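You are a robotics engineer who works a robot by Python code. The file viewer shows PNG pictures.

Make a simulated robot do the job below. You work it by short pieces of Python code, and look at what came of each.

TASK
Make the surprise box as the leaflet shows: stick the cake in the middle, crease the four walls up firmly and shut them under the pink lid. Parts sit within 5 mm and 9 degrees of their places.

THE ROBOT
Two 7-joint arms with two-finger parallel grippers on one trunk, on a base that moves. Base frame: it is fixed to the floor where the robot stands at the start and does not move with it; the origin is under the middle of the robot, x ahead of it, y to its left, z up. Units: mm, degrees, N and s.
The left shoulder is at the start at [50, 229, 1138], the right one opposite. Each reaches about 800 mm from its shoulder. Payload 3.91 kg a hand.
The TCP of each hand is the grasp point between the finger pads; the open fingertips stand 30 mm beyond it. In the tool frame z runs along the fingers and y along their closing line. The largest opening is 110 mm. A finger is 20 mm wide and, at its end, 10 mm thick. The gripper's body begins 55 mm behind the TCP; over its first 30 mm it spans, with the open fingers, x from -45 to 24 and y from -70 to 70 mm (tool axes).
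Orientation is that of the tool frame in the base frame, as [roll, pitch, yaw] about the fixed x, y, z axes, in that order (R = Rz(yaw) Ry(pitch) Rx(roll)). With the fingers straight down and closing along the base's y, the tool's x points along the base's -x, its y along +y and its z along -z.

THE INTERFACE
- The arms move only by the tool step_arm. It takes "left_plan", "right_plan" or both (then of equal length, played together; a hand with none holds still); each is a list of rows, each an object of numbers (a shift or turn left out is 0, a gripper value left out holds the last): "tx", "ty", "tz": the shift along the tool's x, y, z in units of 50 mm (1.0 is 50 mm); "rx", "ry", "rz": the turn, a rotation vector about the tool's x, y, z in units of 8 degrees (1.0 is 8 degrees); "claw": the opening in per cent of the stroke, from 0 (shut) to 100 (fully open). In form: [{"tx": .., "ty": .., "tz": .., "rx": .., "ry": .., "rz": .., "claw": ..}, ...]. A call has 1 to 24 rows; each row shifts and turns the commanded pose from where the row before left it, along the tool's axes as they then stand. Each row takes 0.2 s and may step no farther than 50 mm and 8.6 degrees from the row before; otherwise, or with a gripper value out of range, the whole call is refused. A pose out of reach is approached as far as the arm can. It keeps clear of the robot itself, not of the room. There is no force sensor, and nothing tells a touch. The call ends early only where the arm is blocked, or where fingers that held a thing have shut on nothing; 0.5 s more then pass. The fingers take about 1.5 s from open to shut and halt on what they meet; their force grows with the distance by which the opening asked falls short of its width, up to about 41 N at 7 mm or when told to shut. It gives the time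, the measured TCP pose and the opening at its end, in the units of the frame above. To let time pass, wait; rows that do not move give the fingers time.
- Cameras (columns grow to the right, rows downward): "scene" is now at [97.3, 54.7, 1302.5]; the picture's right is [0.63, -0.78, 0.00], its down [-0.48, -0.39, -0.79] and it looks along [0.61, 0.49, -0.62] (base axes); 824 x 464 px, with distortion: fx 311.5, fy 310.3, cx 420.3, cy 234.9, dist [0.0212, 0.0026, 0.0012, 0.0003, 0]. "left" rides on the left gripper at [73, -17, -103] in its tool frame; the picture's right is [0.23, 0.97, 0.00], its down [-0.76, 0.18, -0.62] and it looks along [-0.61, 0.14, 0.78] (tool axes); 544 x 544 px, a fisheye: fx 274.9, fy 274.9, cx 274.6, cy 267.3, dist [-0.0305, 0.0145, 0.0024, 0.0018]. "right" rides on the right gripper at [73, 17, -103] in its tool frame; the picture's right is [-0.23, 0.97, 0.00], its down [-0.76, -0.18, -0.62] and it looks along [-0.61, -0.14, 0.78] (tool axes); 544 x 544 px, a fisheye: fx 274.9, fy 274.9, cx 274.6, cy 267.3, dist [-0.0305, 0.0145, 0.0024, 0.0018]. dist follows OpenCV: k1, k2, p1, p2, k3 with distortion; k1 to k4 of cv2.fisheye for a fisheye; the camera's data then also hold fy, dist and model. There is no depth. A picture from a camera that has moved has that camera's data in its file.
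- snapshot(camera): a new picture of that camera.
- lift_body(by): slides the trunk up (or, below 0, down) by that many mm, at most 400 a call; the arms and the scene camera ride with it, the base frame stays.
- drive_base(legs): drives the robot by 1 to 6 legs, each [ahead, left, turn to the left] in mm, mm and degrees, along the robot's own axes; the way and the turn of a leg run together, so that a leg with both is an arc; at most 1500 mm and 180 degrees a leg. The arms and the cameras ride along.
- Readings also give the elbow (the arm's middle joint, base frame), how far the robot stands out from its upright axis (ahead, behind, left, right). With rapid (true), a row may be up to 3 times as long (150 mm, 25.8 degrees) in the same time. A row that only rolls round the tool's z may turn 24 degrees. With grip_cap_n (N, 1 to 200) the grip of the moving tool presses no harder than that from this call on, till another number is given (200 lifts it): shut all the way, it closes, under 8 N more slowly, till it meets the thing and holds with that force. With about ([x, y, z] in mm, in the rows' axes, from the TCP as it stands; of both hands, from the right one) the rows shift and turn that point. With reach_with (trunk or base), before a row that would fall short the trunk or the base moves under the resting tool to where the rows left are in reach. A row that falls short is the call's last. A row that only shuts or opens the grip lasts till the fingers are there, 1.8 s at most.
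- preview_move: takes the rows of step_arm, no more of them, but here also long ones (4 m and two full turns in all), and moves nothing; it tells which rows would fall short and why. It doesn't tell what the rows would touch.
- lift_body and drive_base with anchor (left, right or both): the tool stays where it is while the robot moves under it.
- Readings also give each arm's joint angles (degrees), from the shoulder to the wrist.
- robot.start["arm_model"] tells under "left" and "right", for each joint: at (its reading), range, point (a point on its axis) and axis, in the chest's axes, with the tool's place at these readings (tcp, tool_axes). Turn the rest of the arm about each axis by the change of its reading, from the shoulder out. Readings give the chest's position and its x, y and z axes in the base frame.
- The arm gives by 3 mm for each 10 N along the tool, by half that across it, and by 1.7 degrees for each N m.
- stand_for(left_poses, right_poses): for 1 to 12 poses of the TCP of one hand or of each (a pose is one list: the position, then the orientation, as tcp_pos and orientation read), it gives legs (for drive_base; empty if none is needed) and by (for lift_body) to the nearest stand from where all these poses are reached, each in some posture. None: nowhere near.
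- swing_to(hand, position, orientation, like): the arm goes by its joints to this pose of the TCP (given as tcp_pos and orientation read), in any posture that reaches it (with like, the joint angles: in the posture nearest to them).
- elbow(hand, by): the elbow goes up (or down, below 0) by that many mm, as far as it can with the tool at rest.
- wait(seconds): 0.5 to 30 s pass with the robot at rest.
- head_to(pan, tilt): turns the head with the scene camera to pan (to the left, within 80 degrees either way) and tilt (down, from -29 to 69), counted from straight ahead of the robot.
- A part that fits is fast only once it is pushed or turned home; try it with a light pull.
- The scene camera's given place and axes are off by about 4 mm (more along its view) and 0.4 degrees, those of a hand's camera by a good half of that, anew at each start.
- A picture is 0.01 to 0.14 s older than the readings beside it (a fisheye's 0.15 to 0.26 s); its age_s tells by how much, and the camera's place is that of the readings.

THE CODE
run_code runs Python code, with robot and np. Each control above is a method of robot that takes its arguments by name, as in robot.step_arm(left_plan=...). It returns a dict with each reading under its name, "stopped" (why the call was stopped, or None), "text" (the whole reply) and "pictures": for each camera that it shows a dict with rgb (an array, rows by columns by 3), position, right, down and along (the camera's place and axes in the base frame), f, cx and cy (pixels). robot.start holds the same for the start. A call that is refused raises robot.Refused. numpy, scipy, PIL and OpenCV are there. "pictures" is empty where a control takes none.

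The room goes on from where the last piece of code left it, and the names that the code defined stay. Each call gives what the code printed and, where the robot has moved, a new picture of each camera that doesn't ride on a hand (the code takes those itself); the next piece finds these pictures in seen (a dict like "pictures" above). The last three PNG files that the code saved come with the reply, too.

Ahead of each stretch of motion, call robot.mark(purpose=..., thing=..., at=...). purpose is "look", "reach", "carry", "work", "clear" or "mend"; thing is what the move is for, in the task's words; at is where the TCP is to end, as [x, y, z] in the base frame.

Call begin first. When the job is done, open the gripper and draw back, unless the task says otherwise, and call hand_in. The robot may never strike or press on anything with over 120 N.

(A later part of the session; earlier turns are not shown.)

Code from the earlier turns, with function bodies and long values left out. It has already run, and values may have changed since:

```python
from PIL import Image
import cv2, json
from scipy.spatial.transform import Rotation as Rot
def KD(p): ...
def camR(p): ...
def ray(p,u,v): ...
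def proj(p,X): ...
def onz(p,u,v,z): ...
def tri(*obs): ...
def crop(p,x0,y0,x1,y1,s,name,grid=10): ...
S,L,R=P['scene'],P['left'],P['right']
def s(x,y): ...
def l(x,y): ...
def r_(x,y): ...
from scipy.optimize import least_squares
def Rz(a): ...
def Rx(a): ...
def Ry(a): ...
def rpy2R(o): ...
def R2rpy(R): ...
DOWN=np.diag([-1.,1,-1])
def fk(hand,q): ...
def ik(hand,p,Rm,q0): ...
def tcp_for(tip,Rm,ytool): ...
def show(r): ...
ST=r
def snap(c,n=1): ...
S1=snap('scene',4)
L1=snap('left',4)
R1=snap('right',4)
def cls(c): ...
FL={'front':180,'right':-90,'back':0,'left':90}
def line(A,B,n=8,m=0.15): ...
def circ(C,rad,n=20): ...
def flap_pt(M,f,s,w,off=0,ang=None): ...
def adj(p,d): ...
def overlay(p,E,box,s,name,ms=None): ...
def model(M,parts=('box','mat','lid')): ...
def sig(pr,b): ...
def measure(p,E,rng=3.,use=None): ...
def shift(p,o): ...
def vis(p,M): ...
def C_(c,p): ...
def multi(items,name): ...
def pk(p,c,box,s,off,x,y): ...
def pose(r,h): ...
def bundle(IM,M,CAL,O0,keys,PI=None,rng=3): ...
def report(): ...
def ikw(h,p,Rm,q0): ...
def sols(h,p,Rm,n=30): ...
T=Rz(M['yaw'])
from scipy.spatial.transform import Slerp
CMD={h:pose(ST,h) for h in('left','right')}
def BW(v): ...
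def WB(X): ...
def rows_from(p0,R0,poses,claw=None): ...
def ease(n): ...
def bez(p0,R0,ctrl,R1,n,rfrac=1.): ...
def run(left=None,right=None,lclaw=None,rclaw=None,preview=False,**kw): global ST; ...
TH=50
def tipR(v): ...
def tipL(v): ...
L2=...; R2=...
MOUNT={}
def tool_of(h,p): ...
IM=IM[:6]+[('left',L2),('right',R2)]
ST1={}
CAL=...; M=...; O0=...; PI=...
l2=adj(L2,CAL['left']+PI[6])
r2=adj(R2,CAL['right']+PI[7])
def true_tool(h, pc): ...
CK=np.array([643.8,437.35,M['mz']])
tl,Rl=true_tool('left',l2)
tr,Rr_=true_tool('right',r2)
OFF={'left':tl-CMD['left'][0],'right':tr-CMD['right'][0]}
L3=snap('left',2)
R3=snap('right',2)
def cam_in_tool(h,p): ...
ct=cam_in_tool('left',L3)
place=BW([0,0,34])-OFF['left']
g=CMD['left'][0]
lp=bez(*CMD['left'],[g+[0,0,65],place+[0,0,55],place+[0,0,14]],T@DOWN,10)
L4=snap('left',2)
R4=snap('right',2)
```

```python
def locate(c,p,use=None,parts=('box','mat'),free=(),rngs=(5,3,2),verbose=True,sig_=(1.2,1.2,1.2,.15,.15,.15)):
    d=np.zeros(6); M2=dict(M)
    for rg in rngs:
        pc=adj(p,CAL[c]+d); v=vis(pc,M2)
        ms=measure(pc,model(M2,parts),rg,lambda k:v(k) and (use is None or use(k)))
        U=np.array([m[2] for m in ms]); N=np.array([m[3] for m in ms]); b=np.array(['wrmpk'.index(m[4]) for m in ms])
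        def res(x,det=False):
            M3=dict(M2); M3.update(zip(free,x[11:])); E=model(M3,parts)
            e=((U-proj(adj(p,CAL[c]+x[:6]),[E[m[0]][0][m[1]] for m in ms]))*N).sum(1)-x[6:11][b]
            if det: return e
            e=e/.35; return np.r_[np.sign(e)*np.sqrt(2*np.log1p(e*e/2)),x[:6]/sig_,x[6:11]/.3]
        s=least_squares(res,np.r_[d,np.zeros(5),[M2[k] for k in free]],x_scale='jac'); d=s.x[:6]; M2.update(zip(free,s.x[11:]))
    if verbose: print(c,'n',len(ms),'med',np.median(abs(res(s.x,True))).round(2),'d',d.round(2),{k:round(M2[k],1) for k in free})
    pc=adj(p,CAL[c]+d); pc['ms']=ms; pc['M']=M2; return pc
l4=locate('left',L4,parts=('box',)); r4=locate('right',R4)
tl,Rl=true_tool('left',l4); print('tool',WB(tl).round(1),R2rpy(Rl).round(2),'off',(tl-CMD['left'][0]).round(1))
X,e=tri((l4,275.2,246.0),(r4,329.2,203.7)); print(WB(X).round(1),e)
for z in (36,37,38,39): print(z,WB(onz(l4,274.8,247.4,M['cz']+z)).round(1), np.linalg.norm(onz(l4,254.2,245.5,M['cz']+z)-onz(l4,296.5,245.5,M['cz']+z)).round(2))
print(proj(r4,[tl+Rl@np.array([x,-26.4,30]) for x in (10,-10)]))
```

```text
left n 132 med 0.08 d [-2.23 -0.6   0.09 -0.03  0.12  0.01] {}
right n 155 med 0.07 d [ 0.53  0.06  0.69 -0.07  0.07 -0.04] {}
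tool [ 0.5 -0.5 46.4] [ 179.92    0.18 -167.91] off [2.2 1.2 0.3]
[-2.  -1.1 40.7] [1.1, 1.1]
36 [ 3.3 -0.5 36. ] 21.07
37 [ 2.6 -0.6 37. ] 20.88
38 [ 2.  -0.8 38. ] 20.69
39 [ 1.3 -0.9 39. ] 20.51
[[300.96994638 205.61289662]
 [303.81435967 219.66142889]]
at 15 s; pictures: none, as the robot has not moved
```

```python
g=CMD['left'][0]; place=g+T@np.array([-2.1,0.7,-13.5])
robot.mark(purpose='work',thing='cake',at=(place+[0,0,-3]).tolist())
lp=[(place+[0,0,z],T@DOWN) for z in (9,4,1,-1.5,-3.2,-3.2,-3.2)]
run(lp)
L5=snap('left',2); R5=snap('right',2)
l5=locate('left',L5,parts=('box',),use=lambda k:k!='circle'); tl,Rl=true_tool('left',l5); print('tool',WB(tl).round(1),R2rpy(Rl).round(2),'off',(tl-CMD['left'][0]).round(1))
multi([(L5,(190,150,370,330),4),(R5,(275,170,345,240),10)],'a.png')
```

```text
stopped None t 16.2 chest [78.3, 203.4, 1138.0]
left [540.7 316.6 877. ] [180.0, 0.1, -168.0] box [-2.4 -0.5 31.2] err [1.6 0.4 1.8] [ 0.02 -0.1  -0.26] gap 32.8 [67.1, 11.4, -71.6, 82.8, 65.6, -99.6, 65.1] [346.2, 542.5, 1027.6]
left n 113 med 0.09 d [-0.57 -0.5   0.24 -0.08 -0.02  0.01] {}
tool [-2.1 -1.4 31.4] [ 1.7997e+02  1.3000e-01 -1.6794e+02] off [ 2.1 -0.4  2. ]
at 16 s; pictures: scene, a.png
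```

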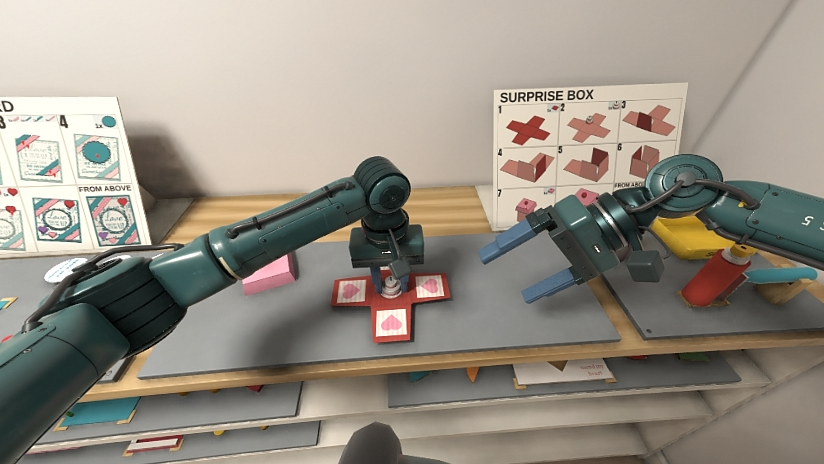

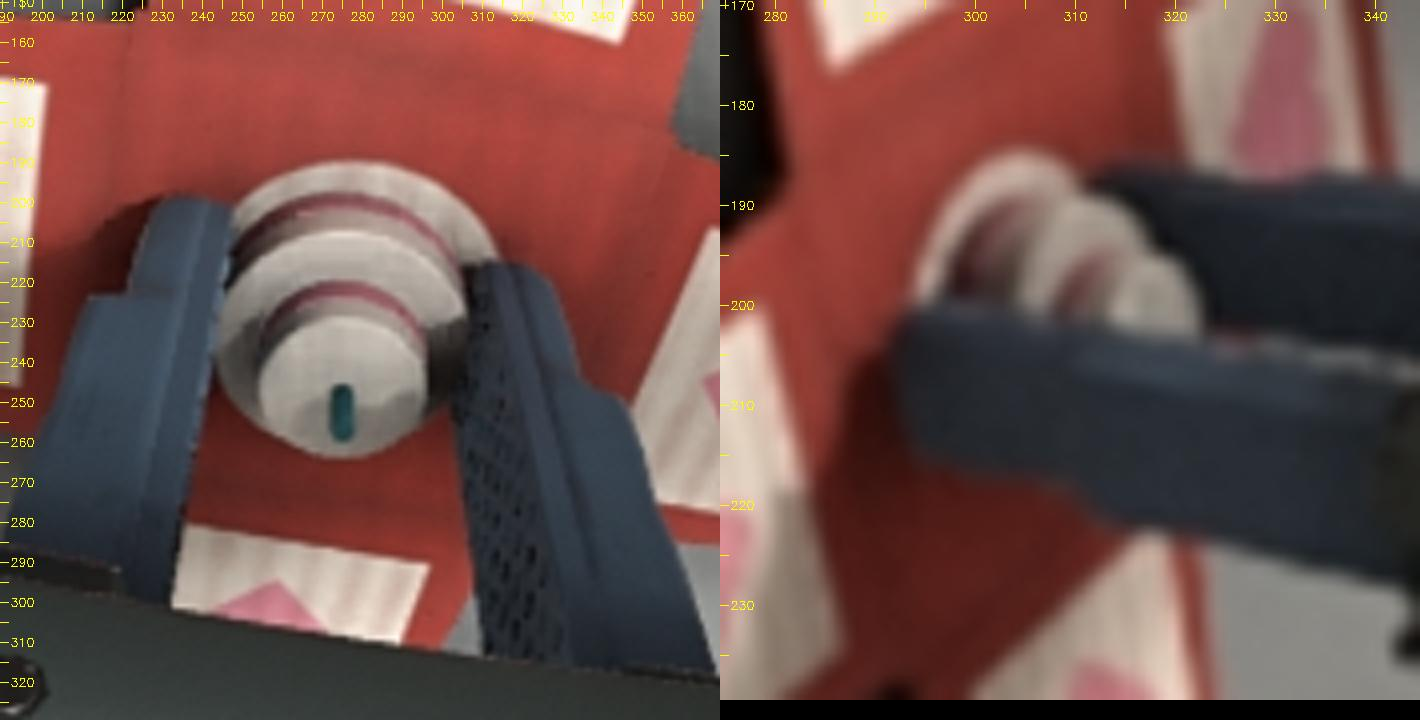

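```python
g=CMD['left'][0]
robot.mark(purpose='work',thing='cake',at=(g+[0,0,3.2]).tolist())
lp=[(g+[0,0,z],T@DOWN) for z in (-2,-2,-2,-2,1,3.2)]
run(lp)
L6=snap('left',2); R6=snap('right',2)
l6=locate('left',L6,parts=('box',),use=lambda k:k!='circle'); tl,Rl=true_tool('left',l6); print('tool',WB(tl).round(1),R2rpy(Rl).round(2),'off',(tl-CMD['left'][0]).round(1))
r6=locate('right',R6,use=lambda k:k!='circle',free=('cz',)); r5=locate('right',R5,use=lambda k:k!='circle',free=('cz',))
multi([(L6,(190,150,370,330),4),(R6,(275,170,345,240),10)],'a.png')
```

```text
stopped None t 17.7 chest [78.3, 203.4, 1137.9]
left [539.8 317.3 877. ] [180.0, 0.1, -167.9] box [-3.1  0.4 31.2] err [ 0.7  1.1 -1.4] [ 0.02 -0.1  -0.16] gap 32.8 [67.1, 11.6, -71.5, 83.1, 65.7, -99.8, 65.1] [346.7, 544.6, 1026.4]
left n 116 med 0.08 d [-2.6  -1.7   1.6  -0.11  0.09  0.08] {}
tool [-2.  -1.2 31.3] [ 1.7990e+02  1.5000e-01 -1.6796e+02] off [ 2.1 -0.1 -1.3]
right n 130 med 0.07 d [-1.08  0.7   1.19 -0.08  0.06 -0.  ] {'cz': np.float64(844.8)}
right n 134 med 0.07 d [ 0.44 -0.06  0.73 -0.07  0.08 -0.05] {'cz': np.float64(845.6)}
at 18 s; pictures: scene, a.png
```

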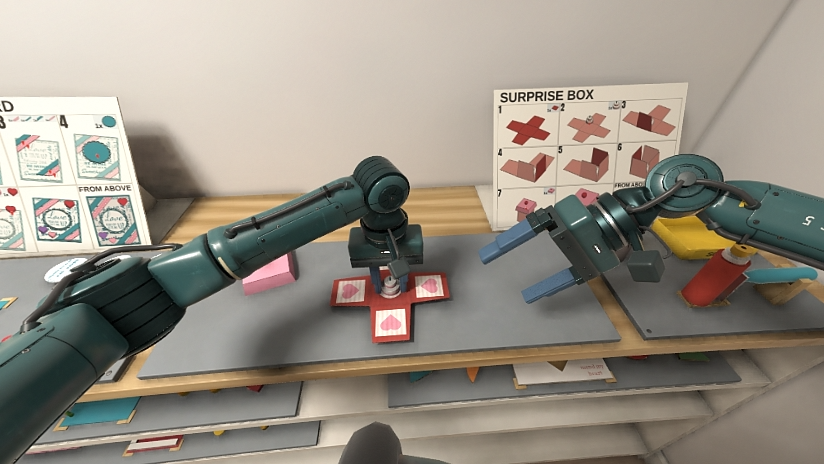

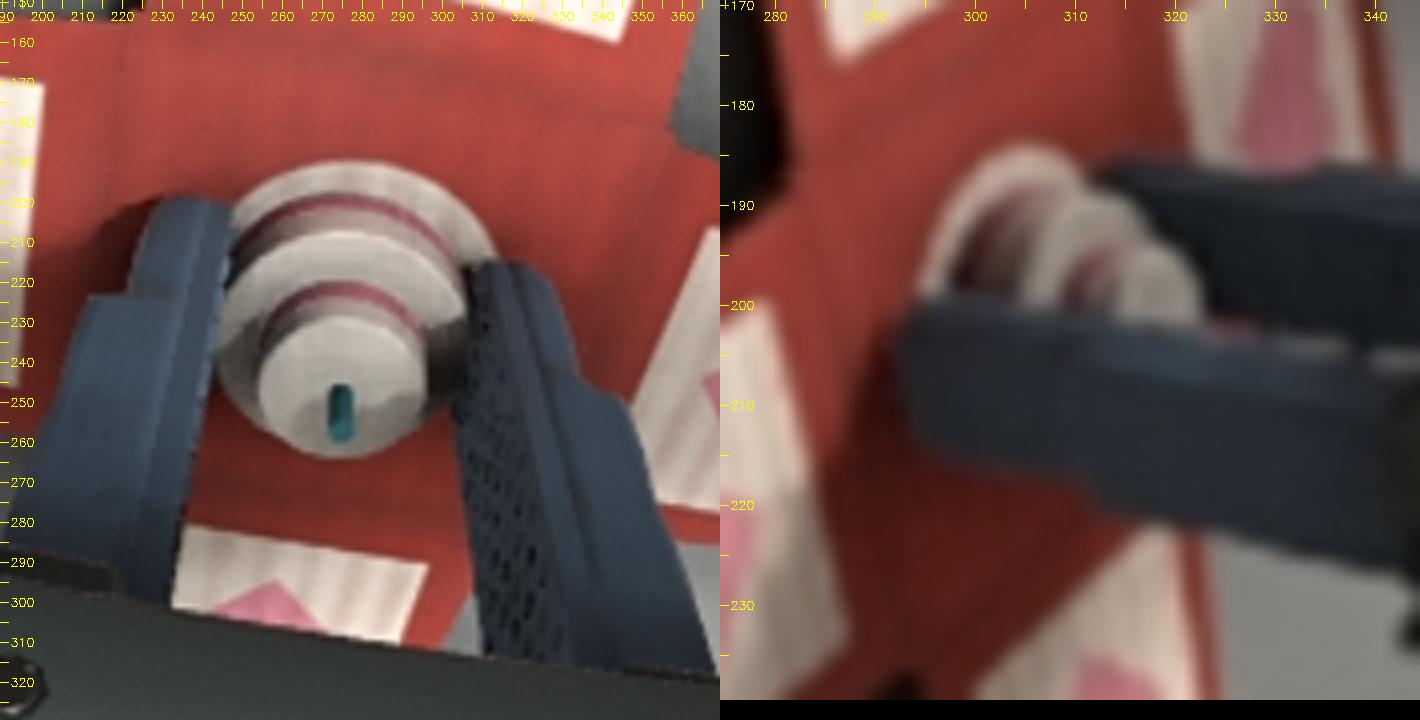

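```python
T=Rz(M['yaw']); RR=T@Rx(TH)@DOWN; RL=T@Rx(-TH)@DOWN
OFF['left']=np.array([2.1,.6,.4]); tr,Rr_=true_tool('right',r4); OFF['right']=tr-CMD['right'][0]; print(OFF)
def tipR(v): return BW(v)-RR@np.array([0,-55,30])-OFF['right']
def tipL(v): return BW(v)-RL@np.array([0,55,30])-OFF['left']
def tip_of(h,pc):
    t,Rm=true_tool(h,pc); sg=55 if h=='left' else -55
    print(h,'tip',WB(t+Rm@np.array([0,sg,30])).round(1),'corners z',[WB(t+Rm@np.array([x,sg,30]))[2].round(1) for x in(-10,10)],'off',(t-CMD[h][0]).round(1)); return WB(t+Rm@np.array([0,sg,30]))
g,Rg=CMD['left']; lend=tipL([85,150,60])
robot.mark(purpose='clear',thing='cake',at=lend.tolist())
run([(g,Rg)],None,48)
n=13
up=[(g+[0,0,10],Rg),(g+[0,0,32],Rg)]
path=bez(g,Rg,[g+[0,0,110],lend+T@np.array([-40,-70,10]),lend],RL,n)
sp=Slerp([0,1],Rot.from_matrix([Rg,RL])); u=np.r_[0,0,ease(n-2)]
lp=[(p,sp(min(1,a)).as_matrix()) for (p,_),a in zip(path,u)]
rp=bez(*CMD['right'],[tipR([-90,-100,30]),tipR([-90,-42,-1.5])],RR,n)
for (p,Rm),(p2,_) in zip(lp,rp): print(WB(p).round(),WB(p+Rm@np.array([0,55,30])).round(),'cam',WB(p+Rm@MOUNT['left'][0]).round(),'R upper tip',WB(p2+RR@np.array([0,55,30])).round())
run(lp,rp,[48,55,70,85]+[100]*(n-4),None,preview=True)
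```

```text
{'left': array([2.1, 0.6, 0.4]), 'right': array([0.27552175, 1.34077305, 0.36187836])}
stopped None t 18.5 chest [78.3, 203.4, 1138.0]
left [539.  315.8 878.5] [180.0, 0.1, -167.9] box [-4.2 -0.9 32.7] err [-0.1 -0.4  0.1] [ 0.02 -0.1  -0.16] gap 52.5 [67.2, 11.6, -71.4, 83.1, 65.8, -99.9, 65.1] [346.6, 543.8, 1023.8]
[-4. -1. 37.] [-4. 54.  7.] cam [-77. -18. 140.] R upper tip [ -86. -126.  153.]
[-4. -0. 48.] [-4. 55. 18.] cam [-76. -17. 151.] R upper tip [ -87. -119.  149.]
[-2.  2. 65.] [-2. 56. 33.] cam [-75. -13. 168.] R upper tip [ -87. -107.  144.]
[ 2.  8. 87.] [ 2. 60. 52.] cam [-71.  -1. 191.] R upper tip [-88. -90. 137.]
[  9.  19. 106.] [ 9. 68. 67.] cam [-64.  20. 210.] R upper tip [-89. -73. 130.]
[ 20.  35. 119.] [20. 80. 75.] cam [-53.  48. 222.] R upper tip [-89. -57. 123.]
[ 32.  54. 125.] [32. 94. 76.] cam [-41.  78. 227.] R upper tip [-90. -40. 116.]
[ 45.  74. 127.] [ 45. 108.  74.] cam [-28. 109. 225.] R upper tip [-90. -24. 108.]
[ 57.  94. 126.] [ 57. 122.  70.] cam [-16. 139. 220.] R upper tip [-90.  -7. 100.]
[ 69. 113. 124.] [ 69. 135.  66.] cam [ -4. 168. 213.] R upper tip [-90.   8.  93.]
[ 77. 127. 123.] [ 77. 143.  62.] cam [  4. 189. 206.] R upper tip [-91.  19.  87.]
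[ 81. 135. 121.] [ 81. 148.  60.] cam [  8. 201. 202.] R upper tip [-91.  25.  84.]
[ 83. 137. 121.] [ 83. 150.  60.] cam [ 10. 205. 200.] R upper tip [-91.  27.  82.]
left_plan 0.4702847944885912 0.7759596329369706
right_plan 0.36263623586061755 0.0005607141773910232
every row is in reach
at 19 s; pictures: scene
```

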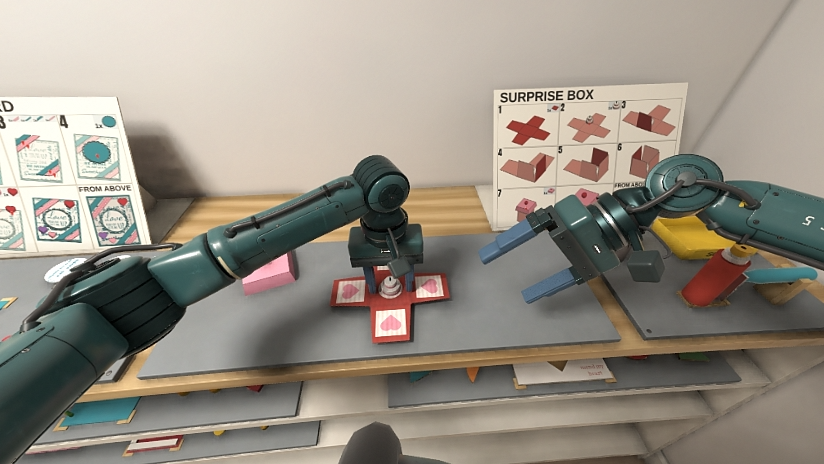

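```python
robot.mark(purpose='reach',thing='front wall',at=rp[-1][0].tolist())
run(lp,rp,[48,55,70,85]+[100]*(n-4),None)
L7=snap('left',2); R7=snap('right',2)
nc=lambda k:k!='circle'
l7=locate('left',L7,use=nc); r7=locate('right',R7,use=nc); tip_of('left',l7); tip_of('right',r7)
Image.fromarray(L7['rgb']).resize((1088,1088),Image.LANCZOS).save('a.png'); Image.fromarray(R7['rgb']).resize((1088,1088),Image.LANCZOS).save('b.png')
```

```text
stopped None t 21.4 chest [78.3, 203.5, 1138.7]
left [596.8 470.  965.8] [-129.7, -0.2, -167.9] box [ 84.9 137.5 120. ] err [ 2.   0.5 -1.1] [-0.34  0.13 -0.11] gap 110.2 [57.8, 31.1, -38.3, 70.2, 97.8, -87.4, 26.2] [278.5, 636.4, 1010.0]
right [461.1 269.5 906.7] [130.1, 0.0, -167.6] box [-90.1 -29.7  60.9] err [0.2 1.2 1.3] [-0.1  -0.02  0.19] gap 110.1 [64.3, 45.5, -81.1, 115.1, -86.3, 43.5, -121.9] [428.5, -168.2, 1043.0]
left n 175 med 0.08 d [-3.39 -3.17  2.25 -0.09  0.37  0.43] {}
right n 93 med 0.07 d [-0.37  2.55 -0.82  0.09 -0.11 -0.02] {}
left tip [ 85.4 149.   59.4] corners z [np.float64(59.4), np.float64(59.4)] off [ 2.8 -0.5 -0.3]
right tip [-89.4 -45.6  -0.5] corners z [np.float64(-0.5), np.float64(-0.4)] off [ 1.7 -1.8  1.4]
at 21 s; pictures: scene, a.png, b.png
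```

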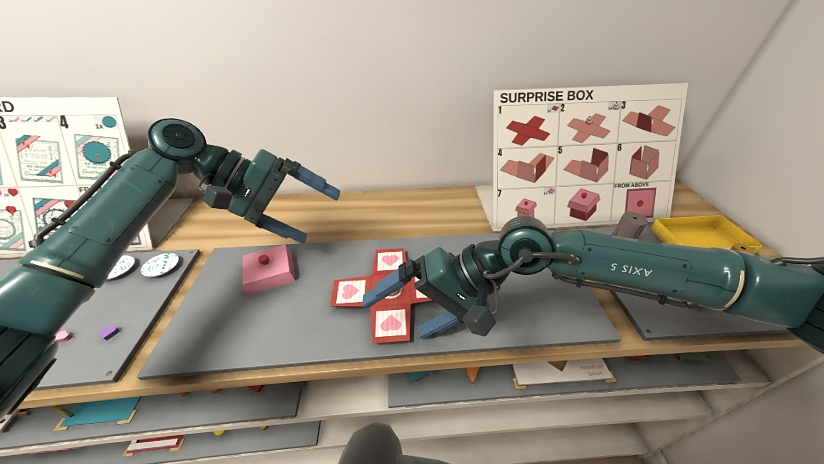

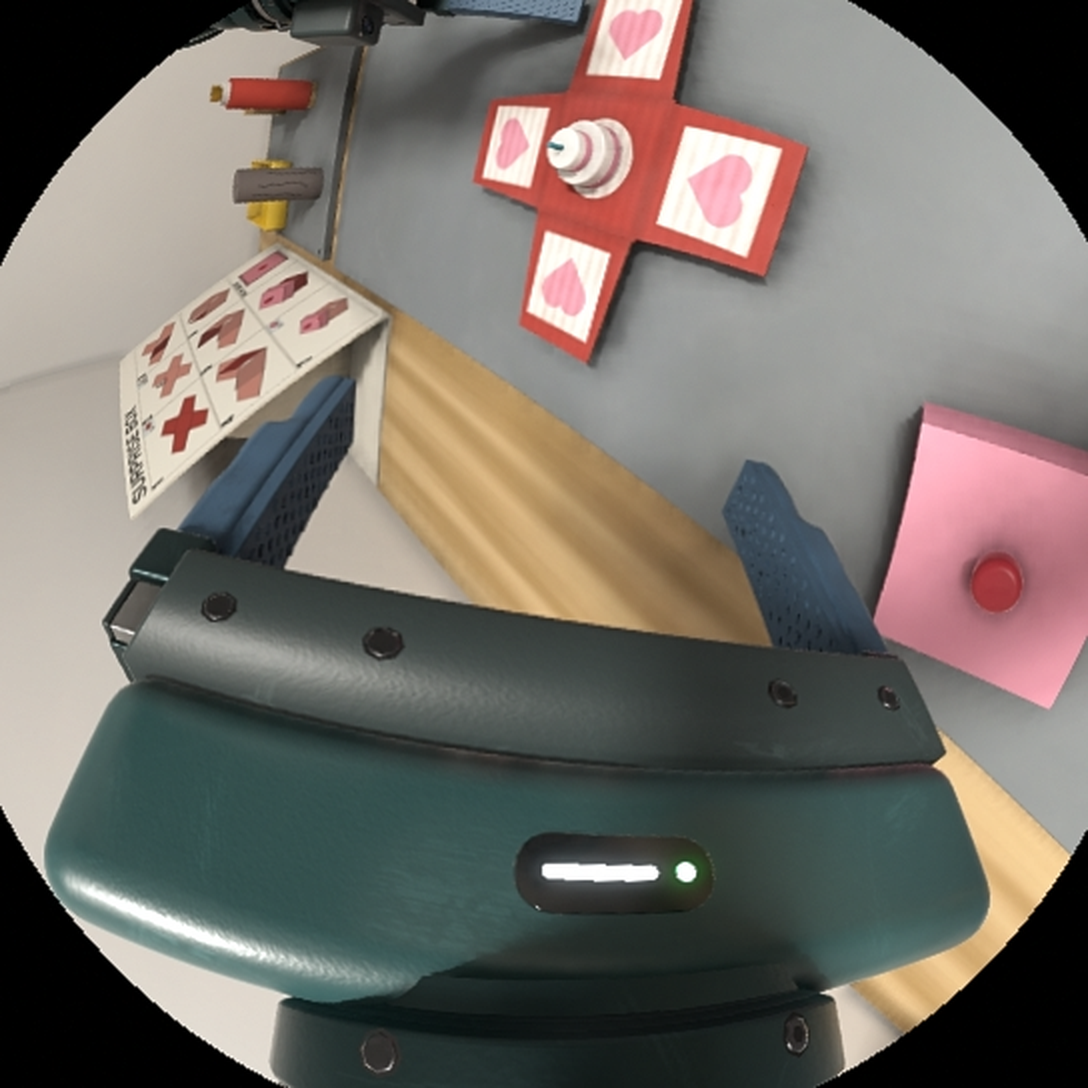

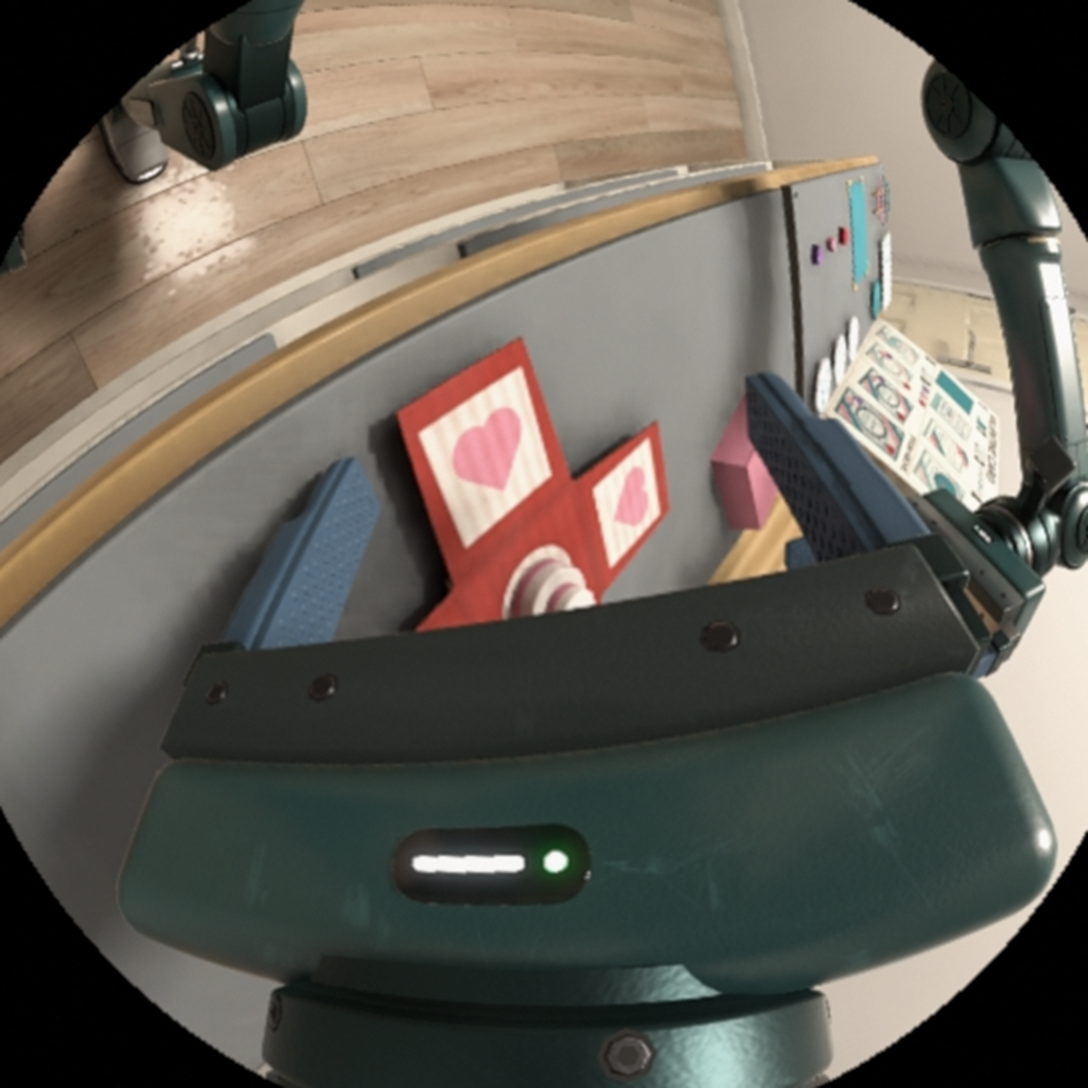

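```python
S7=snap('scene',2); s7=locate('scene',S7,use=nc)
def tipc(h,t,Rm): 
    sg=1 if h=='left' else -1
    return np.array([t+Rm@np.array([x,sg*56.2,30]) for x in(10,-10)])
for nm,(t,Rm) in (('cam',true_tool('right',r7)),('read',pose(ST,'right'))):
    X=tipc('right',t,Rm); print(nm,R2rpy(Rm).round(2),[proj(p,X).round(1).tolist() for p in(s7,l7,r7)])
multi([(S7,(400,315,440,350),13),(L7,(270,0,310,35),13),(R7,(165,220,205,260),13)],'a.png')
overlay(r7,model(M),(100,60,420,330),4,'b.png',r7['ms'])
```

```text
scene n 170 med 0.08 d [ 1.99 -1.71  0.35 -0.08 -0.1   0.08] {}
cam [ 130.18   -0.17 -167.63] [[[419.9, 336.7], [418.9, 325.5]], [[290.8, -4.3], [286.7, 10.8]], [[177.1, 227.5], [189.9, 254.1]]]
read [ 130.1    0.  -167.6] [[[417.7, 337.3], [416.8, 326.1]], [[293.3, -5.1], [289.0, 10.1]], [[181.0, 223.4], [193.5, 250.0]]]
at 21 s; pictures: a.png, b.png
```

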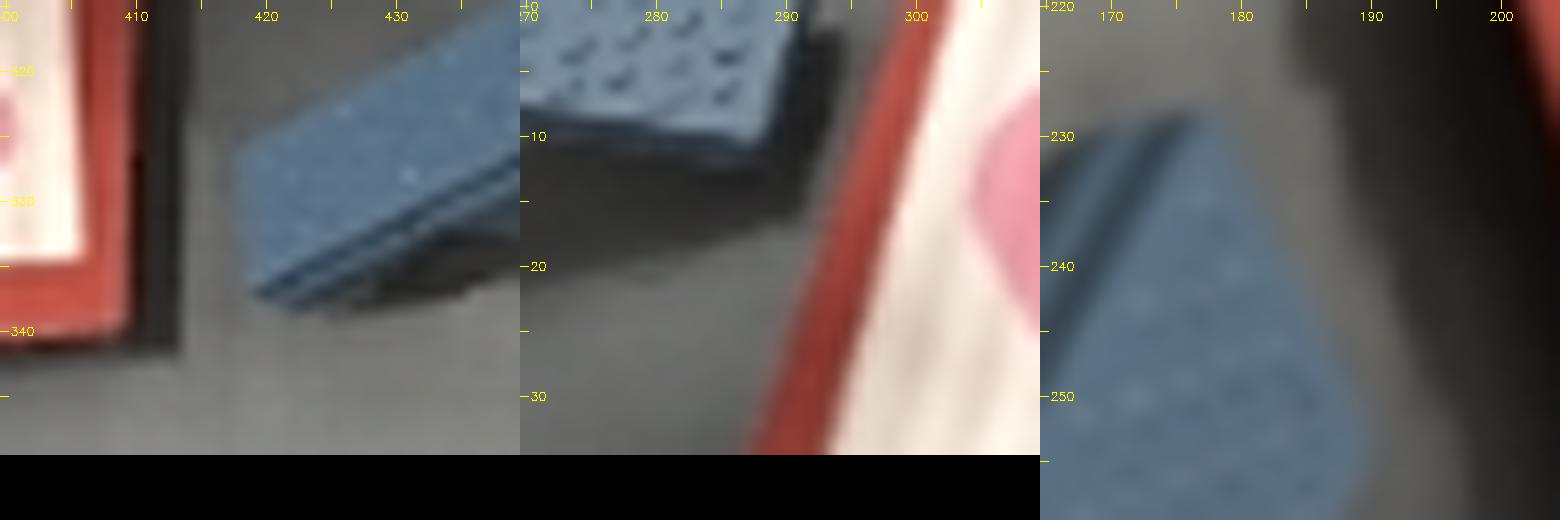

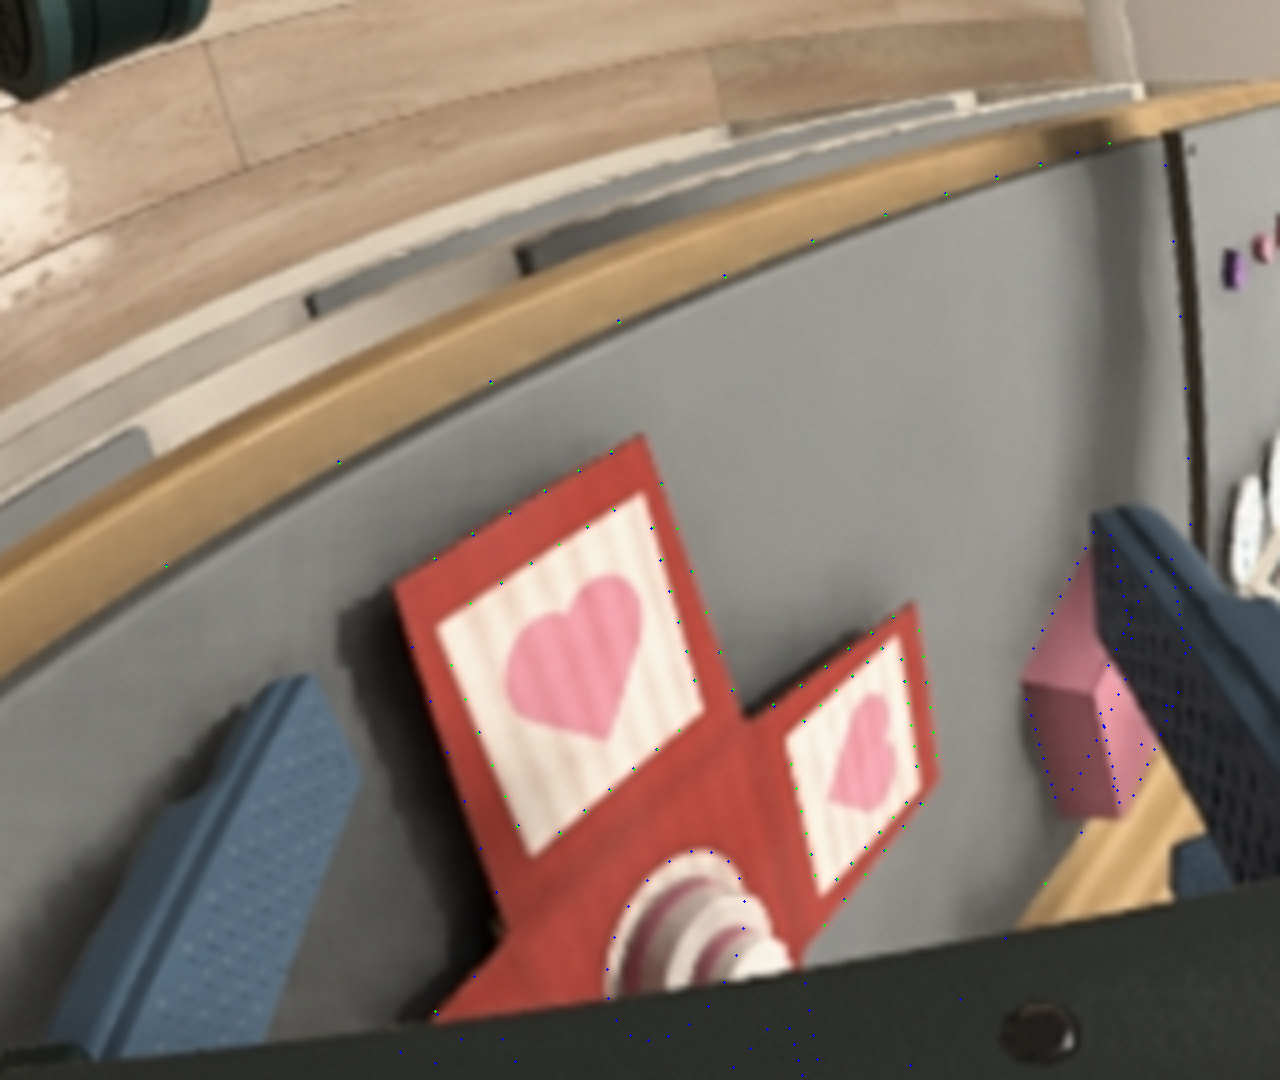

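```python
Xa,e=tri((s7,417.5,325.9),(l7,288.2,10.7),(r7,190.1,253.7)); print(WB(Xa).round(1),e)
Xb,e=tri((s7,418.4,337.0),(r7,177.2,227.2)); print(WB(Xb).round(1),e)
print('cmd visual corners',[WB(x).round(1) for x in tipc('right',*CMD['right'])])
# cake place
multi([(L7,(265,50,325,105),12)],'a.png')
for z,rad in((0,17),(13.7,17),(24.3,10.3)): pass
E={'a':circ(BW([-.5,-1.3,0]),17,40),'b':circ(BW([-.5,-1.3,13.7]),17,40),'c':circ(BW([-.5,-1.3,24.3]),10.3,30),'d':circ(BW([0,0,0]),21.7,40)}
overlay(l7,E,(265,50,325,105),14,'a.png')
```

```text
[-79.3 -44.9  -2.2] [0.8, 0.4, 0.9]
[-97.2 -44.3  -6.2] [0.2, 0.2]
cmd visual corners [array([-100.6,  -44. ,   -2.8]), array([-80.6, -44. ,  -2.8])]
at 21 s; pictures: a.png
```

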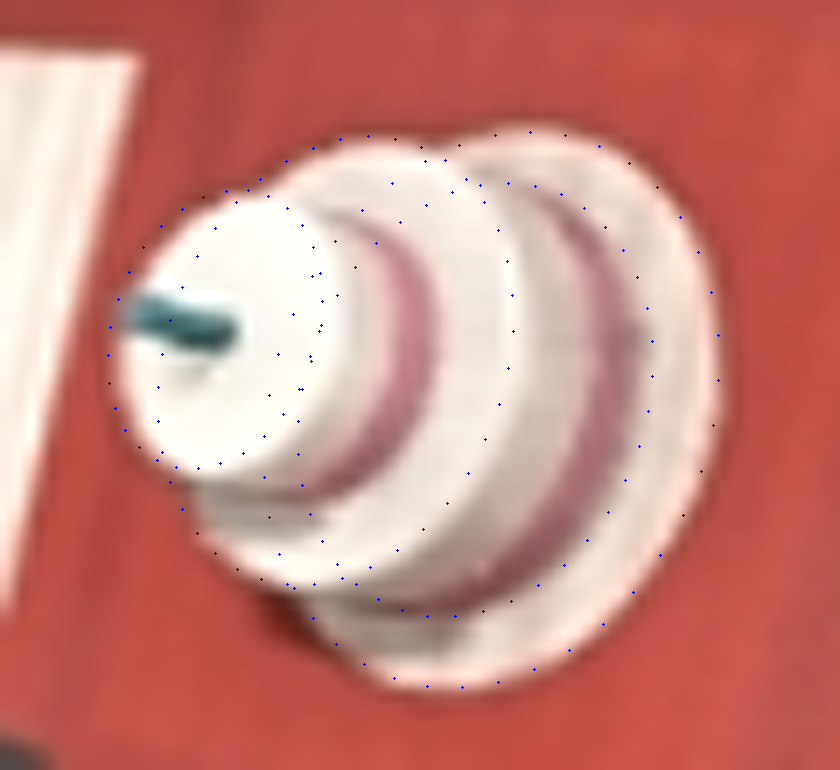

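```python
OFF['right']=T@np.array([1.3,-.9,.6])
def finger_pts(h):
    sg=1 if h=='left' else -1; P_=[]
    for x in np.linspace(-10,10,11):
        for z in np.arange(-45,30.01,.25): P_+= [(x,sg*55,z),(x,sg*(65 if z>9 else 69),z)]
        for y in np.arange(55,65,.5): P_.append((x,sg*y,30))
    return np.array(P_)-[0,sg*55,30]
FP={h:finger_pts(h) for h in('left','right')}
def fold_tip(h,Rm,f,phi,rho,w):
    # box-frame place of the pad tip's middle: rho along the wall, w across it, touching its outer face
    Q=Rz(FL[f]); a=np.radians(phi); e=np.array([np.cos(a),0,np.sin(a)]); n=np.array([-np.sin(a),0,np.cos(a)])
    P_=FP[h]@(Q.T@T.T@Rm).T+rho*e+[0,w,0]; s_=P_@e
    ok=(s_>0)&(s_<M['L'])&(abs(P_[:,1])<M['h']+(M['tw']-M['h'])*s_/M['L'])
    d=(P_[ok]@n); j=d.argmax()
    return Q@(np.array([M['h'],w,0])+rho*e-(d[j]+1)*n), s_[ok][j], P_[ok][j,1]
def side_arc(h,f,phis):
    Rm=RR if h=='right' else RL; out=[]
    for phi in phis:
        rho=np.interp(phi,[0,30,60,90,130],[55,52,50,54,56]); w=np.interp(phi,[0,10,75,130],[26.5,25,13,12])
        v,s_,wc=fold_tip(h,Rm,f,phi,rho,w); out.append(v); print(phi,v.round(1),'contact',round(s_,1),round(wc,1))
    return out
arc=side_arc('right','front',[0,6,15,27,40,53,66,78,88,97,104,110,120])
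pts=[[-90,-38,-4.3],[-90,-31,-4.3],[-90,-26.5,-4.2]]+arc[1:4]
robot.mark(purpose='work',thing='front wall',at=tipR(arc[10]).tolist())
run(None,[(tipR(v),RR) for v in pts])
def look(names=('left','right')):
    global LL,RRp
    LL=snap('left',2); RRp=snap('right',2)
    multi([(LL,(170,0,450,230),3),(RRp,(120,90,400,320),3)],'a.png')
look()
```

```text
0 [-89.6 -26.5  -4.7] contact 45.0 30.9
6 [-89.4 -25.6  -0.6] contact 44.9 30.8
15 [-88.6 -24.1   5.1] contact 45.3 30.8
27 [-86.7 -21.9  12.9] contact 46.7 30.7
40 [-83.2 -19.5  21.9] contact 49.6 30.4
53 [-77.4 -17.1  30.9] contact 53.2 30.1
66 [-69.2 -14.7  40.2] contact 58.3 29.8
78 [-58.8 -12.9  48.4] contact 63.7 29.2
88 [-47.9 -12.8  53.3] contact 67.0 29.0
97 [-39.7 -12.6  55.4] contact 48.0 19.0
104 [-33.5 -12.5  56.1] contact 49.7 18.9
110 [-28.  -12.4  56.1] contact 51.2 18.8
120 [-18.5 -12.2  54.8] contact 53.9 18.6
stopped None t 23.0 chest [78.3, 203.5, 1138.2]
right [458.9 292.2 919.5] [130.3, 0.0, -167.7] box [-87.5  -7.1  73.7] err [ 0.2  1.6 -0.1] [-0.29 -0.06  0.09] gap 110.1 [67.4, 41.7, -82.0, 114.4, -88.0, 43.7, -116.9] [440.8, -147.9, 1046.3]
at 23 s; pictures: scene, a.png
```

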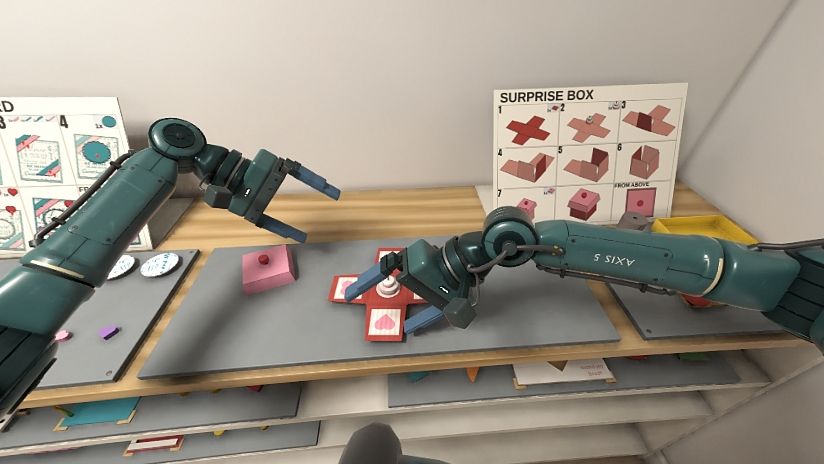

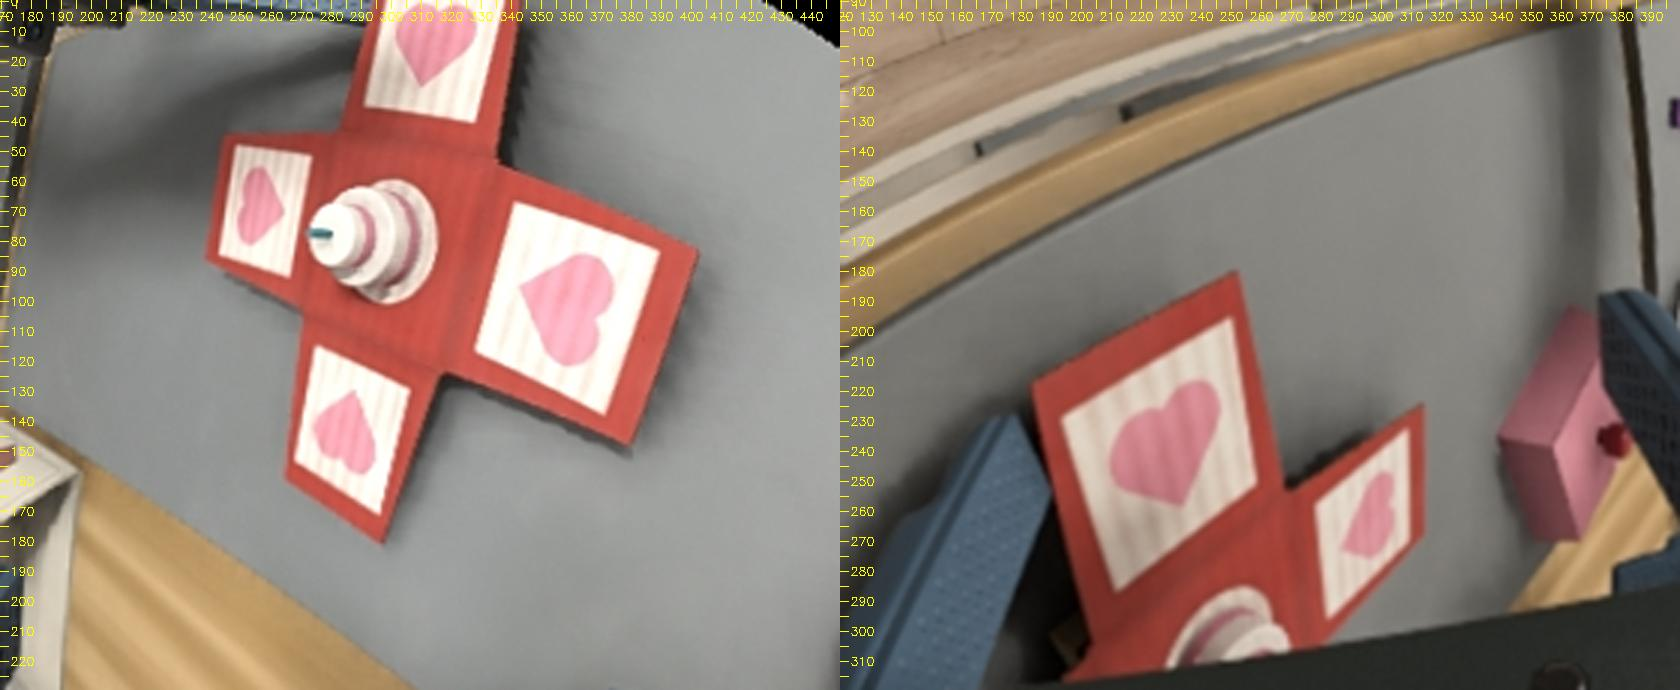

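```python
M0=dict(M)
def fitbox(cams,M2,free,use=None,rngs=(6,4,2.5,2),verbose=True):
    M2=dict(M2)
    for rg in rngs:
        E=model(M2,('box',)); MSs=[measure(p,E,rg,use) for p in cams]
        def res(x,det=False):
            M3=dict(M2); M3.update(zip(free,x)); E=model(M3,('box',)); out=[]
            for p,ms in zip(cams,MSs):
                if ms: out.append(((np.array([m[2] for m in ms])-proj(p,[E[m[0]][0][m[1]] for m in ms]))*np.array([m[3] for m in ms])).sum(1))
            return out if det else np.concatenate(out)
        s=least_squares(res,[M2[k] for k in free],loss='cauchy',f_scale=.5*rg/2); M2.update(zip(free,s.x))
    if verbose: print([len(m) for m in MSs],[np.median(abs(e)).round(2) for e in res(s.x,True)],{k:round(float(M2[k]),1) for k in free})
    return M2
def withimg(pc,p): q=dict(pc); q['rgb']=p['rgb']; return q
S8=snap('scene',2); s8=withimg(s7,S8); l8=withimg(l7,LL)
c=BW([0,3,0]); M2=dict(M,cx=c[0],cy=c[1],yaw=8.5)
fr=('cx','cy','cz','yaw','a_front','a_right','a_back','a_left')
M2=fitbox([s8,l8],M2,('cx','cy','yaw','a_front'),nc); M2=fitbox([s8,l8],M2,fr,nc,(2,2))
print('shift',WB([M2['cx'],M2['cy'],M2['cz']]).round(1))
M=M2; r8=locate('right',RRp,use=nc,free=('a_front',)); tip_of('right',r8)
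overlay(r8,model(M),(130,160,350,330),6,'a.png',r8['ms']); overlay(s8,model(M),(320,240,470,355),8,'b.png')
im=RRp['rgb'][270:330,160:230].astype(float); im=(255*(im/255)**0.5).astype(np.uint8); Image.fromarray(cv2.resize(im,None,fx=12,fy=12,interpolation=cv2.INTER_CUBIC)).save('c.png')
```

```text
[84, 72] [np.float64(0.23), np.float64(0.4)] {'cx': 543.3, 'cy': 321.6, 'yaw': 7.9, 'a_front': 1.3}
[85, 83] [np.float64(0.16), np.float64(0.43)] {'cx': 543.1, 'cy': 321.3, 'cz': 848.1, 'yaw': 7.8, 'a_front': -0.4, 'a_right': -0.5, 'a_back': -0.0, 'a_left': -0.2}
shift [1.  3.6 2.3]
right n 60 med 0.29 d [ 0.21  0.95 -1.87 -0.09 -0.01 -0.2 ] {'a_front': np.float64(12.4)}
right tip [-86.  -33.5  11.2] corners z [np.float64(11.2), np.float64(11.2)] off [ 0.9 -1.7  1.1]
at 23 s; pictures: a.png, b.png, c.png
```

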